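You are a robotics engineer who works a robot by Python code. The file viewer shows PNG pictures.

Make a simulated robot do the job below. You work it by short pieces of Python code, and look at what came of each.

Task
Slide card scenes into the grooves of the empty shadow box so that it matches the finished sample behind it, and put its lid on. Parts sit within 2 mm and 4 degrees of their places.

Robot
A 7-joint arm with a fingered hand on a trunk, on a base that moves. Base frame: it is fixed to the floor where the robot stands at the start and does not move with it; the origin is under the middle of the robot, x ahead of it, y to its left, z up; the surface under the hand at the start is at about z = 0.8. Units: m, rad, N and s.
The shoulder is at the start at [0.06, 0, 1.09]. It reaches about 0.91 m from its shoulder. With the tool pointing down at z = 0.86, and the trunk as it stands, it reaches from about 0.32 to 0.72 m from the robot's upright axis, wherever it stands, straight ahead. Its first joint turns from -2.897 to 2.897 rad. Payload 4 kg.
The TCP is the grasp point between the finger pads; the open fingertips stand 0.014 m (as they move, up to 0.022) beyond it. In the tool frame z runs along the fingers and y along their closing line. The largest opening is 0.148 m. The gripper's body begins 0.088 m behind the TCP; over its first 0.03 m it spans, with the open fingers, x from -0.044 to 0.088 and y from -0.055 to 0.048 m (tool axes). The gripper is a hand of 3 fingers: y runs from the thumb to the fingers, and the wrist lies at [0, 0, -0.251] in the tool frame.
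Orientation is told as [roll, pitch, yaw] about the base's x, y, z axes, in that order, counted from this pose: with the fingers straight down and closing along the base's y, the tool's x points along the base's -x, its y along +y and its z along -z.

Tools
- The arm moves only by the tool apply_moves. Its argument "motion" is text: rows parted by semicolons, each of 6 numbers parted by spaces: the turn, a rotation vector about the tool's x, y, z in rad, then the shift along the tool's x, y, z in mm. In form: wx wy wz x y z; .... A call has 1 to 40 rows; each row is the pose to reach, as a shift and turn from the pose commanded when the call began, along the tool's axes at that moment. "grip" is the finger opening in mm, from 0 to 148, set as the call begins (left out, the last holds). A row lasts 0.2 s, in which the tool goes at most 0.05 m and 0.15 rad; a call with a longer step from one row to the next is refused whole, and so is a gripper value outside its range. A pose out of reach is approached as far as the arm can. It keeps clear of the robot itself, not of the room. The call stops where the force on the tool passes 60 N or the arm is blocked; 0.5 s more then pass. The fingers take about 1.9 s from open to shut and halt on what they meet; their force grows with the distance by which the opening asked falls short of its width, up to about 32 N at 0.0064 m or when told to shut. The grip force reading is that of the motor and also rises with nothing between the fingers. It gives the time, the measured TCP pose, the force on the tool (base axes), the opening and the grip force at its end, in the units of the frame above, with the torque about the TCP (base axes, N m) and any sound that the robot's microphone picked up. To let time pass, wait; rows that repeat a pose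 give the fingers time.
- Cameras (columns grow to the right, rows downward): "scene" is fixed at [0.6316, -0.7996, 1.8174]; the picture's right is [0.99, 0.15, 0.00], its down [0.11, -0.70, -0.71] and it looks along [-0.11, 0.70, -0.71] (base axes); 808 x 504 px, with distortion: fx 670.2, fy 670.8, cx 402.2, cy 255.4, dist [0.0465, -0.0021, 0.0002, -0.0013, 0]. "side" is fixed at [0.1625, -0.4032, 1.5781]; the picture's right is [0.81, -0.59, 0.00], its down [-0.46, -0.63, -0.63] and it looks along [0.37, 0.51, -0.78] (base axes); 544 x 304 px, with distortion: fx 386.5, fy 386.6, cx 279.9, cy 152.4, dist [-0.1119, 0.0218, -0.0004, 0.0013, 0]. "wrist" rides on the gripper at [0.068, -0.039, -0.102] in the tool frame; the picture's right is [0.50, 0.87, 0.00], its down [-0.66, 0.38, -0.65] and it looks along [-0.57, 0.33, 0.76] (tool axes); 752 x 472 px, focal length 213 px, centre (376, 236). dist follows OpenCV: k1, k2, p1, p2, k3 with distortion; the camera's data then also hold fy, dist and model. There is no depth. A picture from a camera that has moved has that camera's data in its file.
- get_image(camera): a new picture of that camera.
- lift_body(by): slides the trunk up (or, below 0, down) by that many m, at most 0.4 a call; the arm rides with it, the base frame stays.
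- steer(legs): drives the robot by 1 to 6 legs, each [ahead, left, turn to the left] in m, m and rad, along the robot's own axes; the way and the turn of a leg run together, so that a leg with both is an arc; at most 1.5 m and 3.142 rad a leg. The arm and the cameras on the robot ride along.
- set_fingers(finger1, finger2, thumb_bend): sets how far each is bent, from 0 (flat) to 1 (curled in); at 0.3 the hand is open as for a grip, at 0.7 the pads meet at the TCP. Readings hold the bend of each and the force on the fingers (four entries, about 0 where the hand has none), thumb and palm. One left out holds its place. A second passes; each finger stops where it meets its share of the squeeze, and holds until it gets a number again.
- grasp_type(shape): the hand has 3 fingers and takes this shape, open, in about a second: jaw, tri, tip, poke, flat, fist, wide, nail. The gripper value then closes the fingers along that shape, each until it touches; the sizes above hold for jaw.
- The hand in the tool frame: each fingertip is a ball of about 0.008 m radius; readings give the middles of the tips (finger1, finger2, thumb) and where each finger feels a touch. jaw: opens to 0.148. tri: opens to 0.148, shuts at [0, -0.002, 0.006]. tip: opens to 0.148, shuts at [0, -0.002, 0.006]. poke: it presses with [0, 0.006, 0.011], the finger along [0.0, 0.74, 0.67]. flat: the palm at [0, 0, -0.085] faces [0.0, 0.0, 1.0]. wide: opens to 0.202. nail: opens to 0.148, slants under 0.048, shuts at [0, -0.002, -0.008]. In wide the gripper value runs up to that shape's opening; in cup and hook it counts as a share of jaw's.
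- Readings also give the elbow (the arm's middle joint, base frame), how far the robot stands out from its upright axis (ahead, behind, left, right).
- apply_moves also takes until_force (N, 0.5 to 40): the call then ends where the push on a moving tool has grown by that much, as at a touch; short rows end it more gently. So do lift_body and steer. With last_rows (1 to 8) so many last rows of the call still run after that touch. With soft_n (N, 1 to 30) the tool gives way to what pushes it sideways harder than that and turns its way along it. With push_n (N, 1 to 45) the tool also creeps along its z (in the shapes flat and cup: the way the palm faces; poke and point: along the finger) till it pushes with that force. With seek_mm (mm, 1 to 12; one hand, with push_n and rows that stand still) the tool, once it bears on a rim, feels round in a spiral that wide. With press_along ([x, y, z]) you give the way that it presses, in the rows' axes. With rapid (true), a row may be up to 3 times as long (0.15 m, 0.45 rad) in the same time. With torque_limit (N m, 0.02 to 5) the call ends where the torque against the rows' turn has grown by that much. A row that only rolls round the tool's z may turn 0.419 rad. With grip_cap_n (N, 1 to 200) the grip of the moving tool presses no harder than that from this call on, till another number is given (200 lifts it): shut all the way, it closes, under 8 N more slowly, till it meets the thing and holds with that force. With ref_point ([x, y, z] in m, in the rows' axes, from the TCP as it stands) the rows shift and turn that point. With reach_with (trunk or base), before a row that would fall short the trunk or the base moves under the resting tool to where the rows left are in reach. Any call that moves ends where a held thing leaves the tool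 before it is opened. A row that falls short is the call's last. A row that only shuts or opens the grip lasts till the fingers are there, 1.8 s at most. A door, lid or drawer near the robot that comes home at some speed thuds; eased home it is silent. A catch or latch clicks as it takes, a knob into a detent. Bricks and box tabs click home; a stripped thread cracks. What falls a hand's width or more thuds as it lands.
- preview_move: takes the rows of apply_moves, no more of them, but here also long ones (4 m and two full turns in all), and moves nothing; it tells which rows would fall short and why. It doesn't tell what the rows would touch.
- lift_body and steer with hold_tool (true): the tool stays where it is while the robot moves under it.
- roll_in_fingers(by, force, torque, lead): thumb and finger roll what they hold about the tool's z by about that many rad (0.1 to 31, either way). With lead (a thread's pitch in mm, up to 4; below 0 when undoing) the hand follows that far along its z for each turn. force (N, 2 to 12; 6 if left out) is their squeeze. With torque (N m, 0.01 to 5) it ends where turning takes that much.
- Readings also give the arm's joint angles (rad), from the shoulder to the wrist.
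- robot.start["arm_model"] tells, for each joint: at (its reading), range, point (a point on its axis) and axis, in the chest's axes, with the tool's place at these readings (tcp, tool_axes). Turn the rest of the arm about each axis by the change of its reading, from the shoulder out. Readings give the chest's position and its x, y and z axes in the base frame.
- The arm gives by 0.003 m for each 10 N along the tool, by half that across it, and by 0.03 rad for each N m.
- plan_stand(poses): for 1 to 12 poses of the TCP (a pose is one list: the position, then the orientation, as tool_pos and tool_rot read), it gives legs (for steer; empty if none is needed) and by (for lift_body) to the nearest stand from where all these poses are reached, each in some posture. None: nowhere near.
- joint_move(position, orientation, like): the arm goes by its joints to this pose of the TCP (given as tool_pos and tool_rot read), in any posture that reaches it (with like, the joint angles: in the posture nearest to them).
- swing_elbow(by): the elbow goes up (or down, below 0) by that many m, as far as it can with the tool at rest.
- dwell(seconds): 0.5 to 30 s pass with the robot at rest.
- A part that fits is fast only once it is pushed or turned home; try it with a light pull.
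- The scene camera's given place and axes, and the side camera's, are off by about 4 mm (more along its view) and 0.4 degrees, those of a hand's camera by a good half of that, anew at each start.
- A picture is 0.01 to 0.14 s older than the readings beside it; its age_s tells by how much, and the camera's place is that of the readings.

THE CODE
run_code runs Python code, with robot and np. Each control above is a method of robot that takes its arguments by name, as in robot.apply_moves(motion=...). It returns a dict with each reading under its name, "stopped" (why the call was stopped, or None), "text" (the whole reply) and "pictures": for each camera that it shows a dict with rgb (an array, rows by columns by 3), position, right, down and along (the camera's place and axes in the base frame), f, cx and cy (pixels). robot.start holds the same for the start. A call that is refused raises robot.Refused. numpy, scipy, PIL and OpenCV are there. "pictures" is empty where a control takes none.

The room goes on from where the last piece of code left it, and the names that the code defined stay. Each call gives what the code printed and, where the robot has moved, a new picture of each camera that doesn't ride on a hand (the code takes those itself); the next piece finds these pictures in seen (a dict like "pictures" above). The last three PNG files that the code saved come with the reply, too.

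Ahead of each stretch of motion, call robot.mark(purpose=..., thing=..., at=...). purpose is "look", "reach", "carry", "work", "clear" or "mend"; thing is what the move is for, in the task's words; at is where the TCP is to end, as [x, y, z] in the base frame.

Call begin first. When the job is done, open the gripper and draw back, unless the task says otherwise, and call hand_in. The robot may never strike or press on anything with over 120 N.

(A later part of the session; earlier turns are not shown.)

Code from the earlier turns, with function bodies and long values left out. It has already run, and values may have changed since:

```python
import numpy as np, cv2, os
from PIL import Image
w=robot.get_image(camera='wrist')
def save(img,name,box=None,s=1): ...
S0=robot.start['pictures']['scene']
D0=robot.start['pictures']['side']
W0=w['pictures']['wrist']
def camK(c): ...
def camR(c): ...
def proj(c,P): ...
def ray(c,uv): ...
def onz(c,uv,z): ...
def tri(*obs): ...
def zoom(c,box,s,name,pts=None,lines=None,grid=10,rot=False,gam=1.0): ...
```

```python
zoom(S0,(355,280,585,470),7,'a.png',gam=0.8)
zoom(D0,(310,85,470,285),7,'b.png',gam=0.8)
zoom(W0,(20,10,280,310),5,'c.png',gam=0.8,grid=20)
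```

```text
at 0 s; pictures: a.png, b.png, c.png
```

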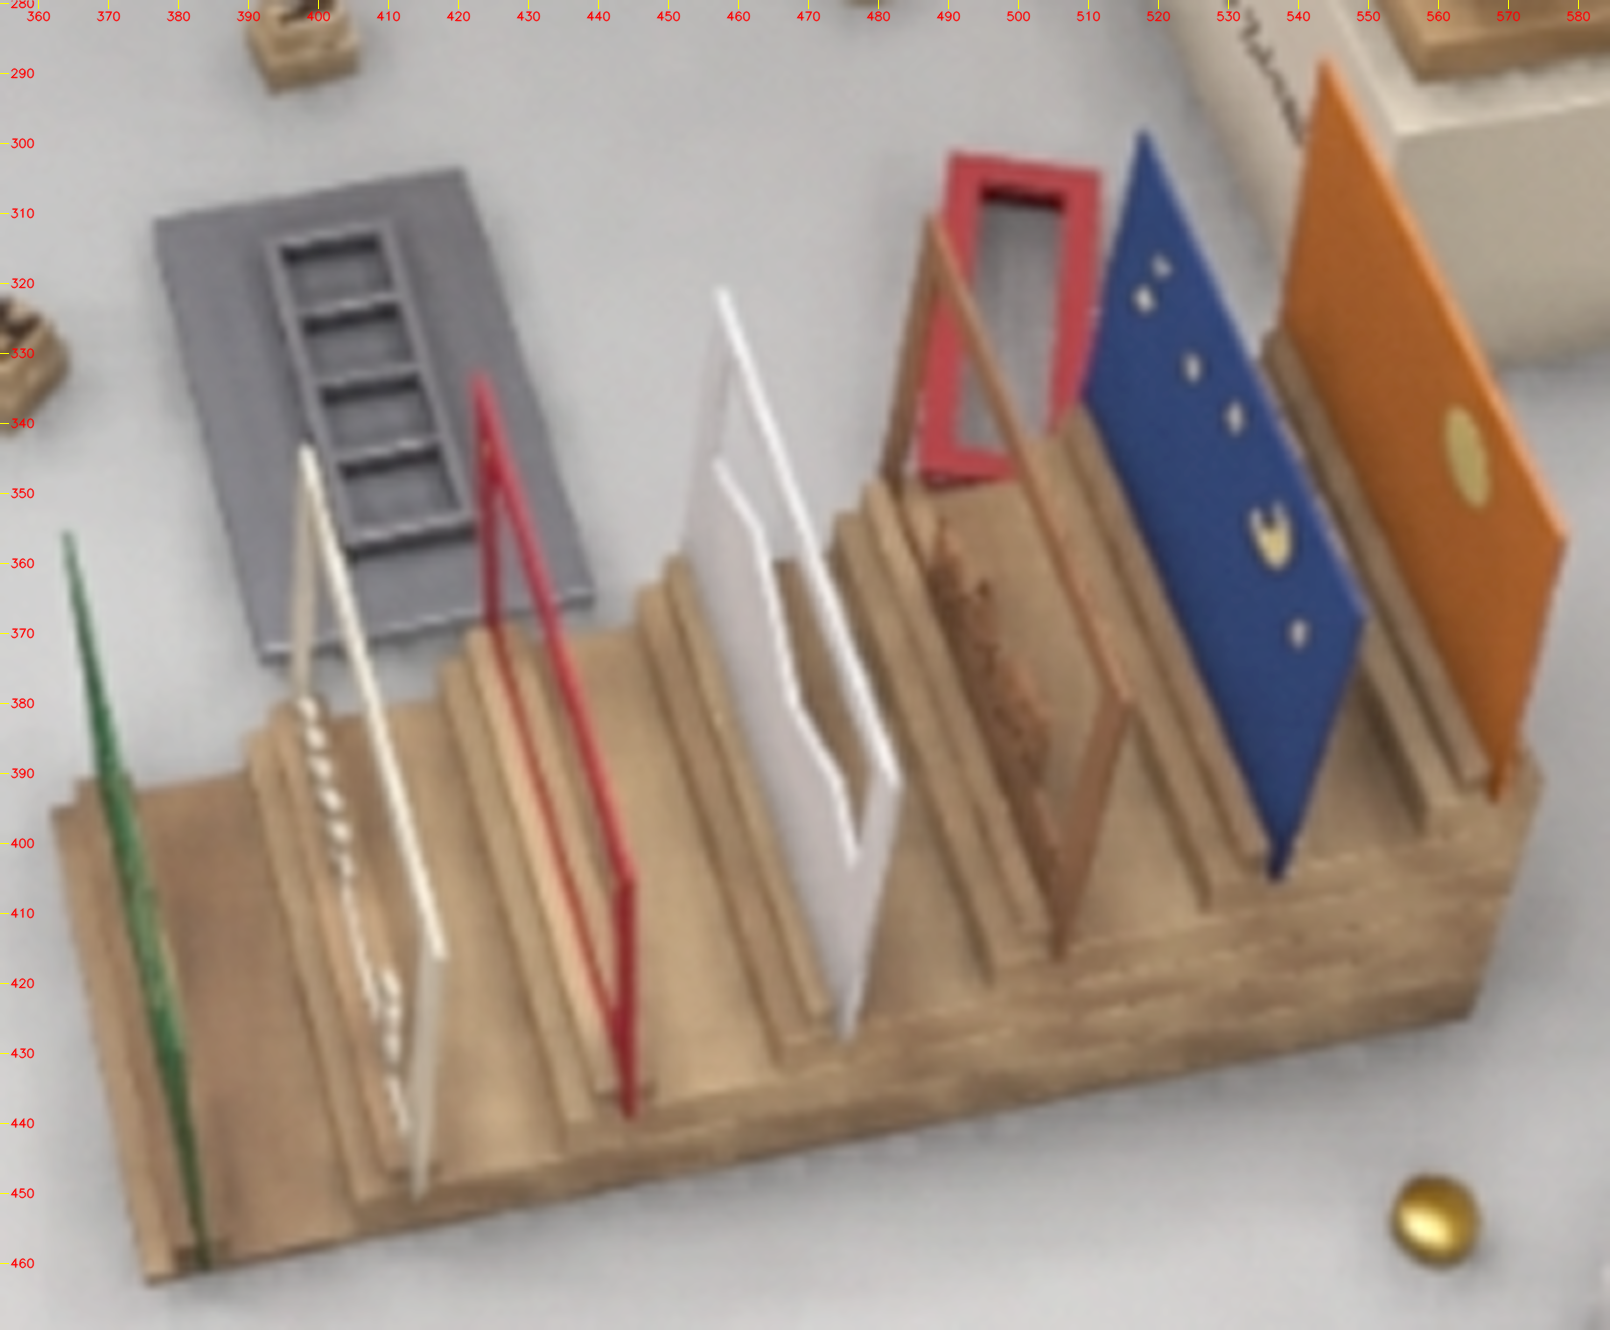

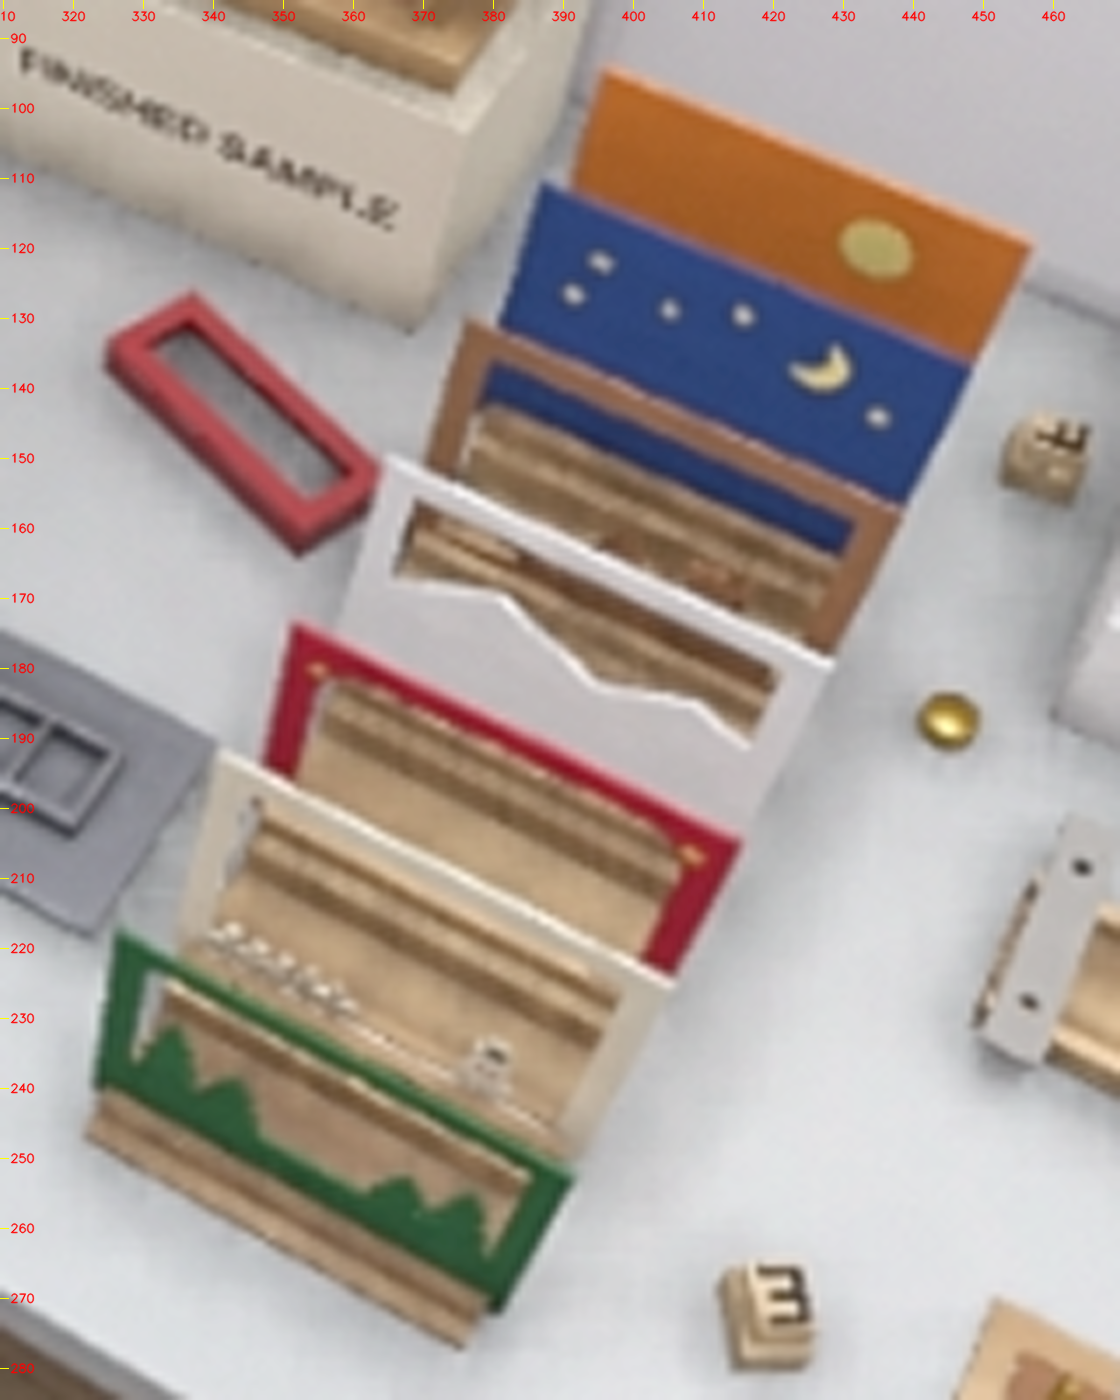

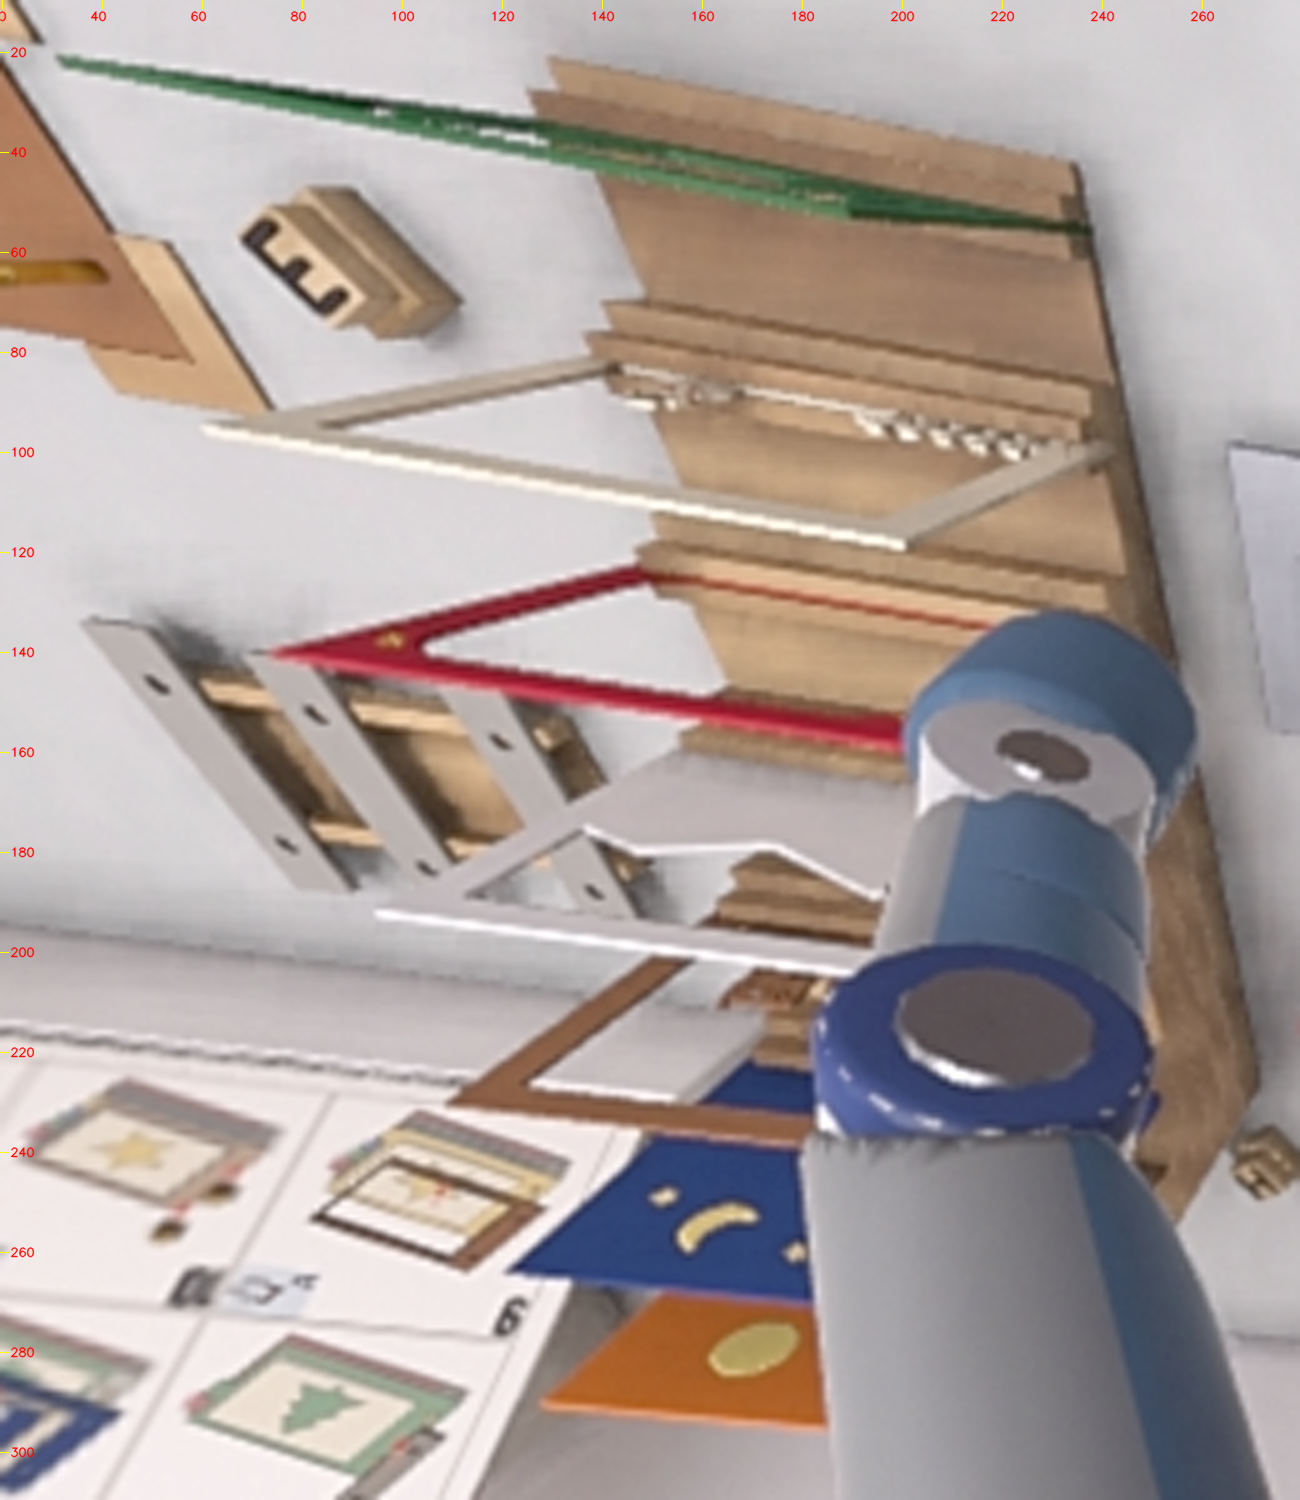

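```python
np.set_printoptions(precision=4,suppress=True,linewidth=160)
obs={
'gL':dict(S=(364.1,355.7),D=(326.3,217.3),W=(189.8,52.4)),
'gR':dict(D=(391.6,252.7),W=(31,21.4)),
'cL':dict(S=(398.3,343.6),D=(341,191.7),W=(201.2,118.6)),
'cR':dict(S=(416.9,416.0),D=(406,225.3),W=(60.2,95.2)),
'rL':dict(S=(423.1,333.0),D=(351.6,173.7)),
'rR':dict(S=(444.1,405),D=(415.7,204.9),W=(73.2,140.4)),
'wL':dict(S=(457.4,320.9),D=(364.7,149.6)),
'wR':dict(S=(482.1,391.4),D=(428.7,179.1),W=(94.6,192)),
'bL':dict(S=(487.7,310),D=(376.3,130)),
'bR':dict(S=(515.1,379.6),D=(438.6,157.9),W=(109,230)),
'nL':dict(S=(517.9,298.1),D=(387,110.4)),
'nR':dict(S=(549.1,368.1),D=(448.9,136.7),W=(121,263.8)),
'oL':dict(S=(543.9,288.1),D=(395.9,94.3)),
'oR':dict(S=(577.9,356.7),D=(457.1,119.6),W=(127.8,290.6)),
'boxFRtop':dict(S=(408.8,219),D=(245.8,110.5),W=(426.7,213.3)),
'boxFLtop':dict(S=(393,172.5),D=(198.2,88.5),W=(516.3,226)),
'boxBRtop':dict(S=(457.2,211.3),W=(412,257)),
'boxBLtop':dict(S=(437.5,165.8),W=(489.3,265.5)),
'baseFRtop':dict(S=(405,261.3),D=(251,144.5),W=(412.3,175.3)),
'baseFRbot':dict(S=(405.4,266.5),D=(251.2,147.7),W=(411.8,172.3)),
'baseFLtop':dict(S=(387.5,207.2),D=(198.6,118.3),W=(500.2,187.5)),
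'baseBRtop':dict(S=(461.5,251.5),W=(399.5,225.7)),
'rackFRbot':dict(S=(375.5,463),D=(376,277.5),W=(129.5,21)),
'ball1':dict(S=(478.3,275),D=(298.4,123),W=(371.7,225.7)),
'lidknob':dict(D=(287,81),W=(405,269.3)),
'sampleknob':dict(S=(584.3,194.5),D=(361.5,27),W=(317.3,368)),
}
C0=dict(S=S0,D=D0,W=W0)
for k,o in obs.items():
    P,r=tri(*[(C0[c],uv) for c,uv in o.items()]); print(k,P,r)
```

```text
gL [ 0.4628 -0.1475  0.9072] [array([-3. ,  1.6]), array([ 0.5, -1.4]), array([1.9, 3.7])]
gR [ 0.51   -0.2804  0.9075] [array([ 0.1, -0.1]), array([ 0. , -0.2])]
cL [ 0.5174 -0.1266  0.9234] [array([-2.9,  1.6]), array([ 0.4, -1. ]), array([1.7, 3.3])]
cR [ 0.5668 -0.2584  0.9243] [array([-3. ,  2.1]), array([ 0. , -1.4]), array([2.3, 3.4])]
rL [ 0.5591 -0.1082  0.9349] [array([-1.2,  2.3]), array([-0.3, -2. ])]
rR [ 0.6058 -0.2433  0.9406] [array([-3.1,  2. ]), array([ 0.4, -1.2]), array([2.6, 3. ])]
wL [ 0.6139 -0.0864  0.9514] [array([-0.9,  1.8]), array([-0.3, -1.6])]
wR [ 0.6604 -0.2226  0.9572] [array([-2.9,  2.5]), array([ 0.1, -1. ]), array([1.9, 3.1])]
bL [ 0.6615 -0.0691  0.9673] [array([-0.9,  2. ]), array([-0.3, -1.6])]
bR [ 0.7072 -0.2045  0.9722] [array([-3. ,  2.5]), array([ 0.4, -0.9]), array([2. , 2.6])]
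nL [ 0.7085 -0.051   0.9848] [array([-0.8,  1.9]), array([-0.3, -1.5])]
nR [ 0.7555 -0.1869  0.9881] [array([-2.7,  2.3]), array([ 0.6, -0.6]), array([1.9, 2.4])]
oL [ 0.7486 -0.0359  0.9998] [array([-0.7,  1.8]), array([-0.3, -1.4])]
oR [ 0.7949 -0.1722  1.0044] [array([-2.8,  2.4]), array([ 0.9, -1. ]), array([2. , 1.7])]
boxFRtop [0.4913 0.1848 0.9194] [array([-1.6,  2.1]), array([ 1.3, -0.8]), array([2.4, 1.3])]
boxFLtop [0.4375 0.3342 0.9133] [array([-0.3,  2.3]), array([ 0.5, -1.2]), array([2.5, 0.2])]
boxBRtop [0.5861 0.2231 0.9197] [array([-0.8,  1.8]), array([0.9, 2. ])]
boxBLtop [0.5304 0.3709 0.9168] [array([-0.2,  1.4]), array([1.1, 1.3])]
baseFRtop [0.4855 0.1668 0.8151] [array([-2.1,  2.3]), array([ 0.6, -1.2]), array([1. , 1.5])]
baseFRbot [0.4862 0.1687 0.7986] [array([-2.,  2.]), array([ 0.6, -0.9]), array([1. , 1.6])]
baseFLtop [0.4208 0.3387 0.8079] [array([-1.3,  2.3]), array([ 0.1, -0.9]), array([0.9, 1.6])]
baseBRtop [0.6008 0.2148 0.8152] [array([-1.4,  2. ]), array([0.6, 2.1])]
rackFRbot [ 0.5023 -0.2782  0.7992] [array([-3.5,  1.9]), array([ 0.3, -1.7]), array([1.8, 3.2])]
ball1 [0.6403 0.165  0.8004] [array([-1.8,  2.3]), array([ 0.6, -0.8]), array([1. , 1.3])]
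lidknob [0.6882 0.2859 0.8423] [array([ 0. , -0.3]), array([-0.1, -0.3])]
sampleknob [0.8087 0.1461 1.0545] [array([-1.3,  2.2]), array([ 0.7, -1.5]), array([1. , 0.2])]
at 0 s; pictures: none, as the robot has not moved
```

```python
from scipy.spatial.transform import Rotation as Rot
R0=np.diag([-1.,1,-1])
def toolR(rpy): return Rot.from_euler('xyz',rpy).as_matrix()@R0
def tips(r): return np.array(r['tool_pos'])+np.array(r['fingertips'])@toolR(r['tool_rot']).T
T0=tips(robot.start); print(T0)
for c in (S0,D0,W0): print(proj(c,T0))
zoom(S0,(295,100,430,240),9,'a.png',pts=proj(S0,T0))
zoom(D0,(190,10,300,140),10,'b.png',pts=proj(D0,T0))
zoom(W0,(170,110,600,380),3.5,'c.png',pts=proj(W0,T0),grid=20)
print(open('now.json').read()[:1500]); print(os.listdir('pics'))
```

```text
[[ 0.3637  0.096   1.0867]
 [ 0.5054  0.0965  1.0871]
 [ 0.4334 -0.0273  1.0873]]
[[327.9317 176.0819]
 [408.3193 183.5731]
 [352.8681 227.3401]]
[[209.3854 100.9889]
 [271.8148  71.6397]
 [278.9851 123.8044]]
[[515.379  153.7543]
 [375.8626 295.0187]
 [232.5241 152.0252]]
{"scene": "pics/001_scene", "side": "pics/001_side"}
['001_scene.png', '000_scene.png', '000_wrist.json', '000_scene.json', '001_side.png', '001_side.json', '000_wrist.png', '002_wrist.png', '002_wrist.json', '000_side.json', '001_scene.json', '000_side.png']
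at 0 s; pictures: a.png, b.png, c.png
```

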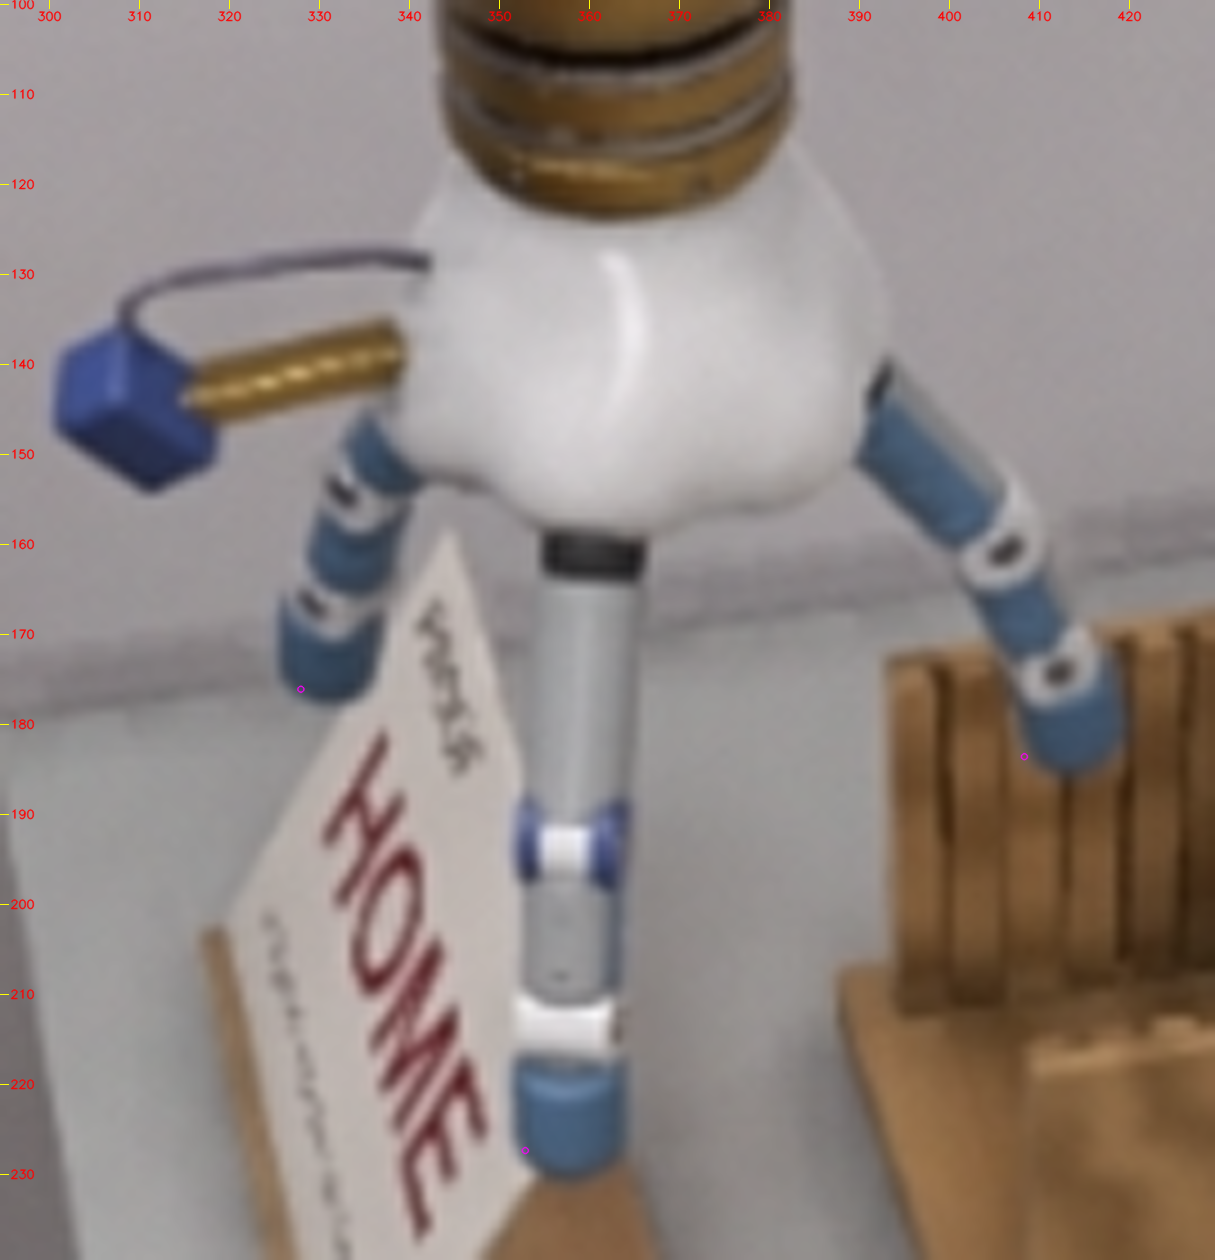

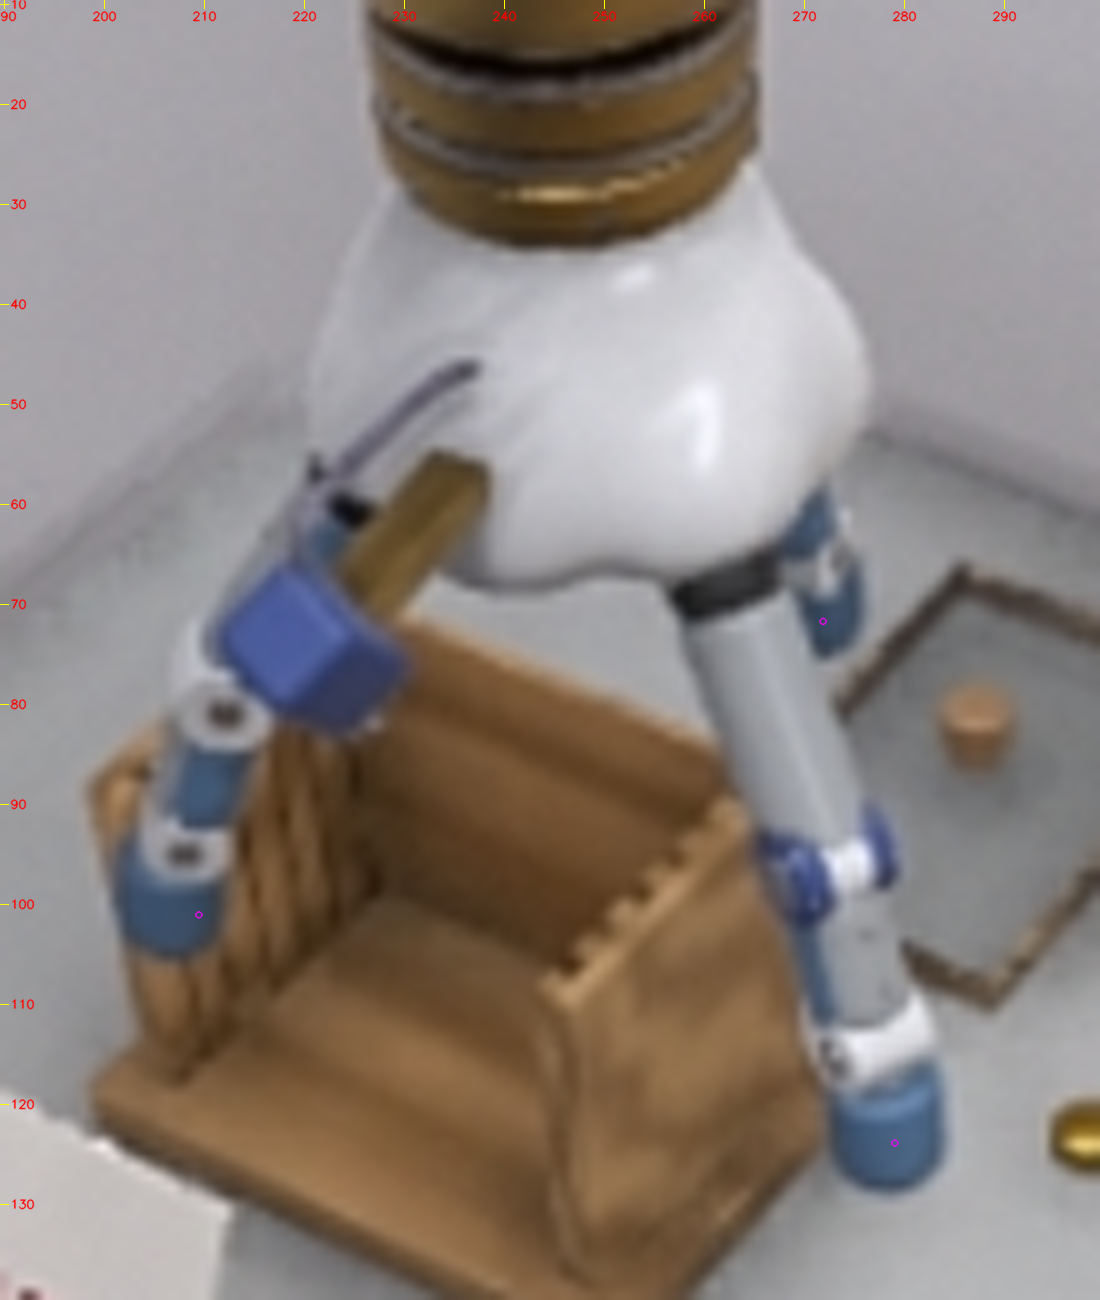

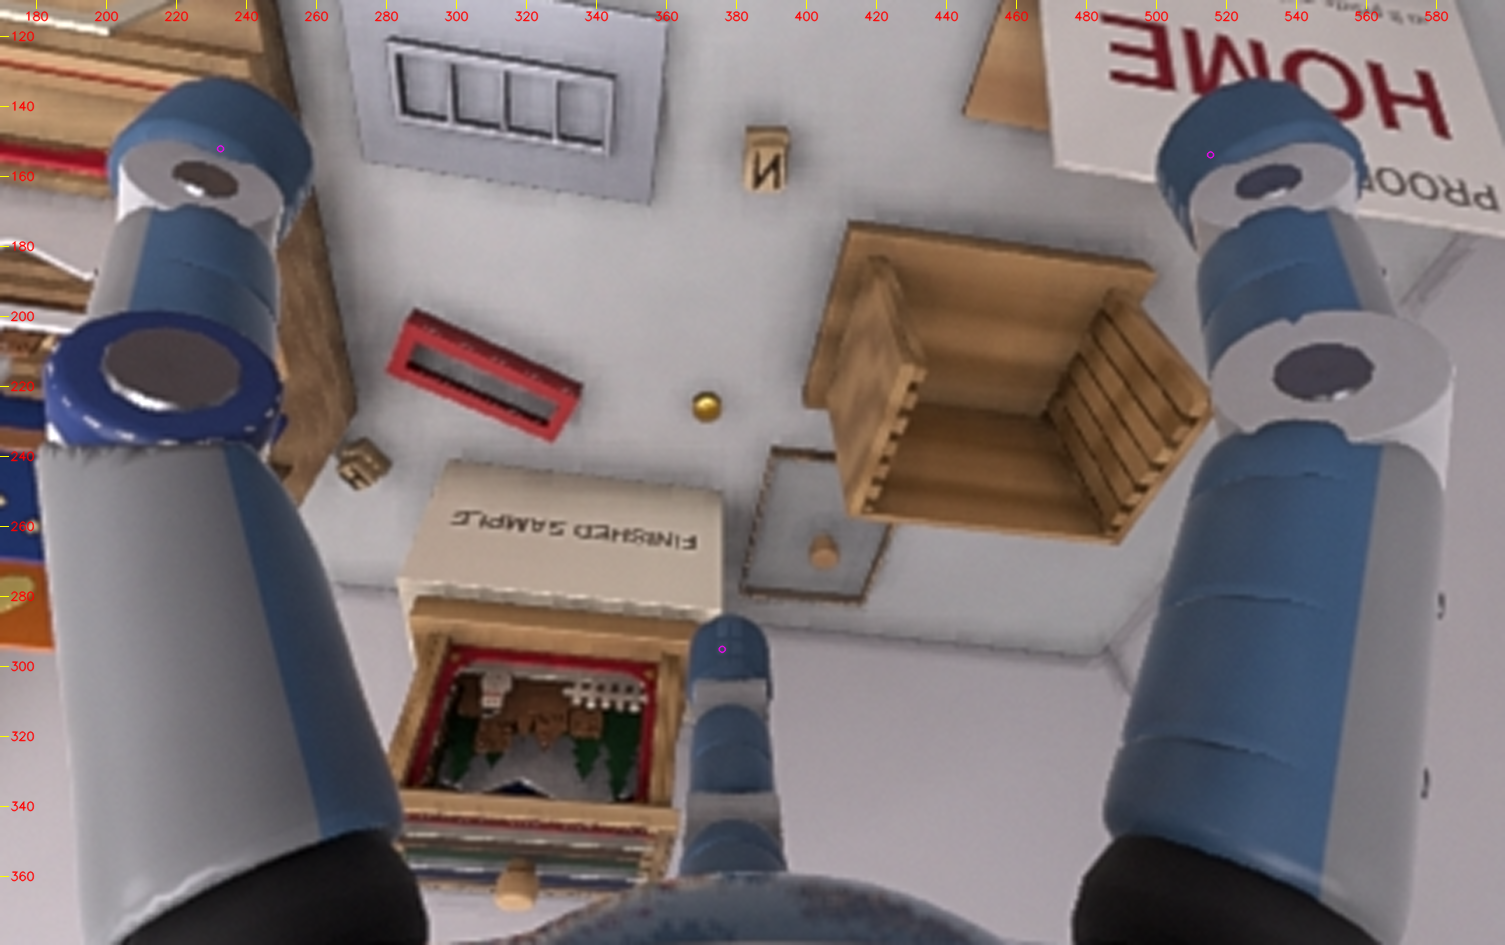

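```python
from scipy.optimize import least_squares
def adj(c,p):
    """camera c corrected by p = (rotvec in camera axes, shift in camera axes)"""
    R=camR(c); R2=Rot.from_rotvec(p[:3]).as_matrix()@R
    d=dict(c); d['position']=np.array(c['position'])+R.T@p[3:6]; d['right'],d['down'],d['along']=R2
    return d
tipobs=dict(S=[(331.2,172.0),(413.6,180.0),(357.6,224.8)],D=[(206.4,100.2),(272.2,71.2),(278.3,123.4)],W=[(528,157.5),(378,296.8),(231.3,156.5)])
names=list(obs); P0=np.array([tri(*[(C0[c],uv) for c,uv in obs[k].items()])[0] for k in names])
def res(x):
    cs={k:adj(C0[k],x[6*i:6*i+6]) for i,k in enumerate('SDW')}
    r=[x[0:3]/.006,x[3:6]/[.004,.004,.007],x[6:9]/.006,x[9:12]/[.004,.004,.007],x[12:15]/.004,x[15:18]/.0025]
    rr,zz=x[18:20]
    T=np.array(robot.start['tool_pos'])+np.array([[rr*.866,rr*.5,zz],[-rr*.866,rr*.5,zz],[0,-rr,zz]])@toolR(robot.start['tool_rot']).T
    r.append([(zz-.006)/.002])
    for k in 'SDW': r.append(((proj(cs[k],T)-tipobs[k])/(1.5 if k=='W' else .5)).ravel())
    P=x[20:].reshape(-1,3)
    for i,n in enumerate(names):
        for c,uv in obs[n].items(): r.append((proj(cs[c],P[i])[0]-uv)/.5)
    return np.concatenate(r)
sol=least_squares(res,np.r_[np.zeros(18),.085,.006,P0.ravel()],x_scale=.001,loss='soft_l1')
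x=sol.x; print(x[:18].reshape(3,6),x[18:20],np.sqrt(np.mean(sol.fun**2)))
PB=dict(zip(names,x[20:].reshape(-1,3)))
for n in names: print(n,PB[n])
for k in 'gcrwbno':
    d=PB[k+'L']-PB[k+'R']; print(k,(PB[k+'L']+PB[k+'R'])/2,np.linalg.norm(d),np.degrees(np.arctan2(-d[0],d[1])))
for a,b in(('boxFLtop','boxFRtop'),('boxBLtop','boxBRtop'),('baseFLtop','baseFRtop'),('boxBRtop','boxFRtop'),('boxBLtop','boxFLtop'),('baseBRtop','baseFRtop')):
    d=PB[a]-PB[b]; print(a,b,np.linalg.norm(d),np.degrees(np.arctan2(d[1],d[0])))
CAL={k:x[6*i:6*i+6].copy() for i,k in enumerate('SDW')}
```

```text
[[ 0.0037  0.0051 -0.0017 -0.0021  0.0012 -0.0002]
 [-0.0012 -0.0017 -0.001   0.0006  0.0016  0.002 ]
 [ 0.0015 -0.0006  0.0037 -0.0012 -0.0018 -0.0007]] [0.0842 0.0051] 0.5436664538236899
gL [ 0.4606 -0.151   0.9073]
gR [ 0.5103 -0.2815  0.9081]
cL [ 0.5147 -0.1301  0.9235]
cR [ 0.5644 -0.2611  0.9243]
rL [ 0.5538 -0.1158  0.9403]
rR [ 0.6032 -0.2462  0.9408]
wL [ 0.6079 -0.0944  0.9565]
wR [ 0.6573 -0.2252  0.9572]
bL [ 0.6552 -0.0772  0.9722]
bR [ 0.7039 -0.2072  0.9724]
nL [ 0.7017 -0.0592  0.9894]
nR [ 0.7519 -0.1897  0.9882]
oL [ 0.7413 -0.0444  1.0041]
oR [ 0.7911 -0.175   1.0048]
boxFRtop [0.487  0.1743 0.9258]
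boxFLtop [0.4333 0.3107 0.9284]
boxBRtop [0.5795 0.2149 0.9222]
boxBLtop [0.5232 0.3552 0.9233]
baseFRtop [0.4817 0.1591 0.82  ]
baseFRbot [0.4824 0.161  0.8034]
baseFLtop [0.4168 0.3219 0.8198]
baseBRtop [0.5947 0.2078 0.8173]
rackFRbot [ 0.5003 -0.2814  0.7995]
ball1 [0.6351 0.1581 0.8044]
lidknob [0.6967 0.2926 0.8323]
sampleknob [0.8025 0.1407 1.0556]
g [ 0.4855 -0.2162  0.9077] 0.13970333701637921 20.87339600086042
c [ 0.5396 -0.1956  0.9239] 0.1401460003726678 20.76971889727077
r [ 0.5785 -0.181   0.9406] 0.13939974317206014 20.747584881738046
w [ 0.6326 -0.1598  0.9569] 0.1398154008252013 20.700202098797487
b [ 0.6795 -0.1422  0.9723] 0.1388648753049152 20.54785848448111
n [ 0.7268 -0.1245  0.9888] 0.13980357978997313 21.047637406234237
o [ 0.7662 -0.1097  1.0045] 0.13980276607508746 20.870953078391008
boxFLtop boxFRtop 0.14666899705320038 111.51810868627702
boxBLtop boxBRtop 0.15120115202488238 111.85397869126734
baseFLtop baseFRtop 0.17523382453900624 111.73803693450624
boxBRtop boxFRtop 0.10100655205544082 23.709683583292357
boxBLtop boxFLtop 0.10046464597103266 26.32564508548637
baseBRtop baseFRtop 0.12307388365021664 23.2754139314379
at 0 s; pictures: none, as the robot has not moved
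```

```python
from scipy.spatial.transform import Slerp
from scipy.interpolate import CubicSpline, PchipInterpolator
class Cmd: pass
cmd=Cmd(); cmd.p=np.array([0.4335,0.0554,1.0932]); cmd.R=toolR([0,0,0])
def yawR(deg): return toolR([0,0,np.radians(deg)])
def rows_of(poses,p0=None,Rb=None):
    p0=cmd.p if p0 is None else p0; Rb=cmd.R if Rb is None else Rb
    out=[]
    for p,R in poses:
        wv=Rot.from_matrix(Rb.T@R).as_rotvec(); s=Rb.T@(np.array(p)-p0)*1000
        out.append(' '.join('%.5f'%v for v in wv)+' '+' '.join('%.2f'%v for v in s))
    return '; '.join(out)
n_r=np.array([np.cos(np.radians(20.8)),np.sin(np.radians(20.8)),0])
gb=np.array([0.7268,-0.1245,0.990])+.003*n_r
Rg=yawR(20.8-90)
for name,ps in (('blue',[gb+[0,0,.05],gb,gb+[0,0,.12]]),('box',[[.55,.28,1.06],[.55,.28,.93],[.47,.245,.93]]),('lid',[[.695,.29,.95],[.695,.29,.825]])):
    r=robot.preview_move(motion=rows_of([(p,Rg) for p in ps])); print(name,r['text'])
Sc=adj(S0,CAL['S']); Dc=adj(D0,CAL['D']); Wc=adj(W0,CAL['W'])
for k,uv in dict(g=(383.6,461),c=(414,450.8),r=(444.3,439.3),w=(475.5,428.5),b=(505.5,417),n=(536.8,405.7),o=(568,394.3)).items():
    t=np.array([-n_r[1],n_r[0],0]); v=ray(Sc,uv); lam=((PB[k+'R']-Sc['position'])@t)/(v@t); P=Sc['position']+lam*v
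    d=PB[k+'R']-P; print(k,P,'h',d[2],'lean mm',1000*d@n_r,'n',P@n_r)
```

```text
blue would fall short: row 1, 2, 3 (row 1: the arm is stretched; short by 0.054 m and 0.192 rad; no clear posture reaches the last pose from here; it does with the base 0.2 m ahead and 0.0 to the left; it does with the tool turned by [-0.209, -0.471, 0.0] rad about the base axes; with reach_with the robot looks for a place from which the rows are in reach)
fingertips at the last pose, as now bent (base frame): [[0.742, -0.042, 1.104], [0.793, -0.175, 1.104], [0.653, -0.152, 1.104]]
box every row is in reach
fingertips at the last pose, as now bent (base frame): [[0.483, 0.326, 0.924], [0.533, 0.193, 0.924], [0.393, 0.216, 0.924]]
lid would fall short: row 1, 2 (row 1: the arm is stretched; short by 0.053 m and 0.175 rad; no clear posture reaches the last pose from here; it does with the base 0.1 m ahead and 0.0 to the left; it does with the tool turned by [0.471, -0.209, 0.0] rad about the base axes; with reach_with the robot looks for a place from which the rows are in reach)
fingertips at the last pose, as now bent (base frame): [[0.708, 0.371, 0.819], [0.758, 0.238, 0.819], [0.618, 0.261, 0.819]]
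g [ 0.5136 -0.2803  0.8077] h 0.10045241658664139 lean mm -3.4468776098244978 n 0.3805672979076797
c [ 0.5607 -0.2625  0.8214] h 0.10295036663689006 lean mm 3.9858890296914504 n 0.43092299204040296
r [ 0.6073 -0.2446  0.8386] h 0.1022159159997561 lean mm -4.381994084584195 n 0.48087218632760836
w [ 0.6551 -0.226   0.8528] h 0.10448894864821878 lean mm 2.387827119226856 n 0.5321623411796886
b [ 0.7005 -0.2085  0.8702] h 0.10222106390173713 lean mm 3.6494012468079875 n 0.5807724337953446
n [ 0.7474 -0.1914  0.8877] h 0.10047917889139546 lean mm 4.8046962696600115 n 0.6306936709640537
o [ 0.7936 -0.174   0.9047] h 0.10010910984343901 lean mm -2.6395841521449235 n 0.6800804423981689
at 0 s; pictures: scene, side
```

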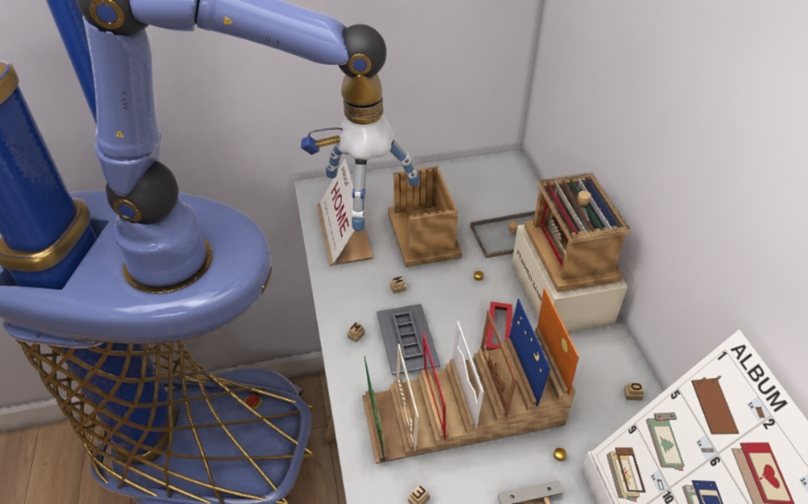

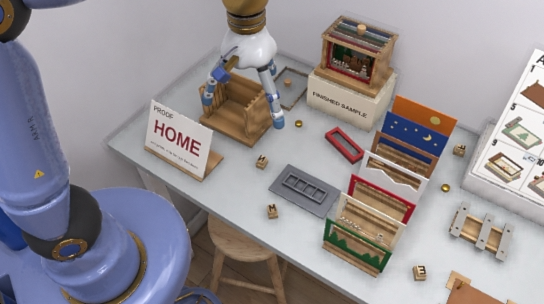

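```python
for uv in ((294,180),(320,345),(347,503)): print('table edge',onz(Sc,uv,.8))
for uv in ((130,158),(260,229),(365,301)): print('table edge D',onz(Dc,uv,.8))
print('sign',tri((Sc,(330.5,265)),(Dc,(202,181))),tri((Sc,(344.5,158)),(Dc,(152,99))),tri((Sc,(317.5,203)),(Dc,(144.5,148))))
def circ(r,z,cx=0,cy=0): 
    a=np.linspace(0,2*np.pi,73); return np.c_[cx+r*np.cos(a),cy+r*np.sin(a),np.full(73,z)]
zoom(S0,(0,150,400,504),4,'a.png',grid=20,gam=.7)
zoom(D0,(0,100,330,304),4.5,'b.png',grid=20,gam=.7)
zoom(W0,(280,0,560,70),5,'c.png',grid=20,gam=.6)
for z in (.8,.85,.9,.93): print(z,onz(Sc,(271,270),z),onz(Dc,(190,255),z))
for z in (.0,.1,.2,.3): print(z,onz(Sc,(311,420),z),onz(Wc,(425,26),z))
print('stool',onz(Dc,(243,259),.45),onz(Dc,(208,225),.45),onz(Dc,(275,250),.45),onz(Dc,(212,295),0))
poses=[[*(gb+[0,0,.125]),0,0,np.radians(-69.2)],[*gb,0,0,np.radians(-69.2)],[.695,.29,.825,0,0,np.radians(-69)],[.695,.29,1.0,0,0,np.radians(-69)],[.485,-.216,.905,0,0,np.radians(-69)],[.47,.245,.93,0,0,np.radians(-69)]]
print(robot.plan_stand(poses=poses))
```

```text
table edge [0.1741 0.4085 0.8   ]
table edge [ 0.3534 -0.0627  0.8   ]
table edge [ 0.4685 -0.3537  0.8   ]
table edge D [0.2089 0.3217 0.8   ]
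table edge D [ 0.3694 -0.0454  0.8   ]
table edge D [ 0.4471 -0.3037  0.8   ]
sign (array([0.3265, 0.1424, 0.8039]), [array([ 0.2, -0.5]), array([0.1, 0.5])]) (array([0.319 , 0.3504, 0.9252]), [array([ 0. , -0.1]), array([0. , 0.1])]) (array([0.2534, 0.3234, 0.809 ]), [array([-0.1,  0.4]), array([-0.1, -0.3])])
0.8 [0.2056 0.112  0.8   ] [ 0.2111 -0.0092  0.8   ]
0.85 [0.2265 0.0672 0.85  ] [ 0.208  -0.0346  0.85  ]
0.9 [0.2473 0.0223 0.9   ] [ 0.2049 -0.0601  0.9   ]
0.93 [ 0.2598 -0.0047  0.93  ] [ 0.2031 -0.0753  0.93  ]
0.0 [0.1773 0.2363 0.    ] [0.2011 0.1425 0.    ]
0.1 [0.2022 0.1792 0.1   ] [0.2147 0.1317 0.1   ]
0.2 [0.2271 0.1221 0.2   ] [0.2284 0.121  0.2   ]
0.3 [0.252 0.065 0.3  ] [0.242  0.1102 0.3   ]
stool [0.3611 0.0612 0.45  ] [0.3321 0.2282 0.45  ] [0.459  0.0277 0.45  ] [0.2499 0.1879 0.    ]
{'stopped': None, 'text': 'legs: None\nby: None', 'legs': None, 'by': None, 'pictures': {}}
at 0 s; pictures: scene, side, a.png, b.png, c.png
```

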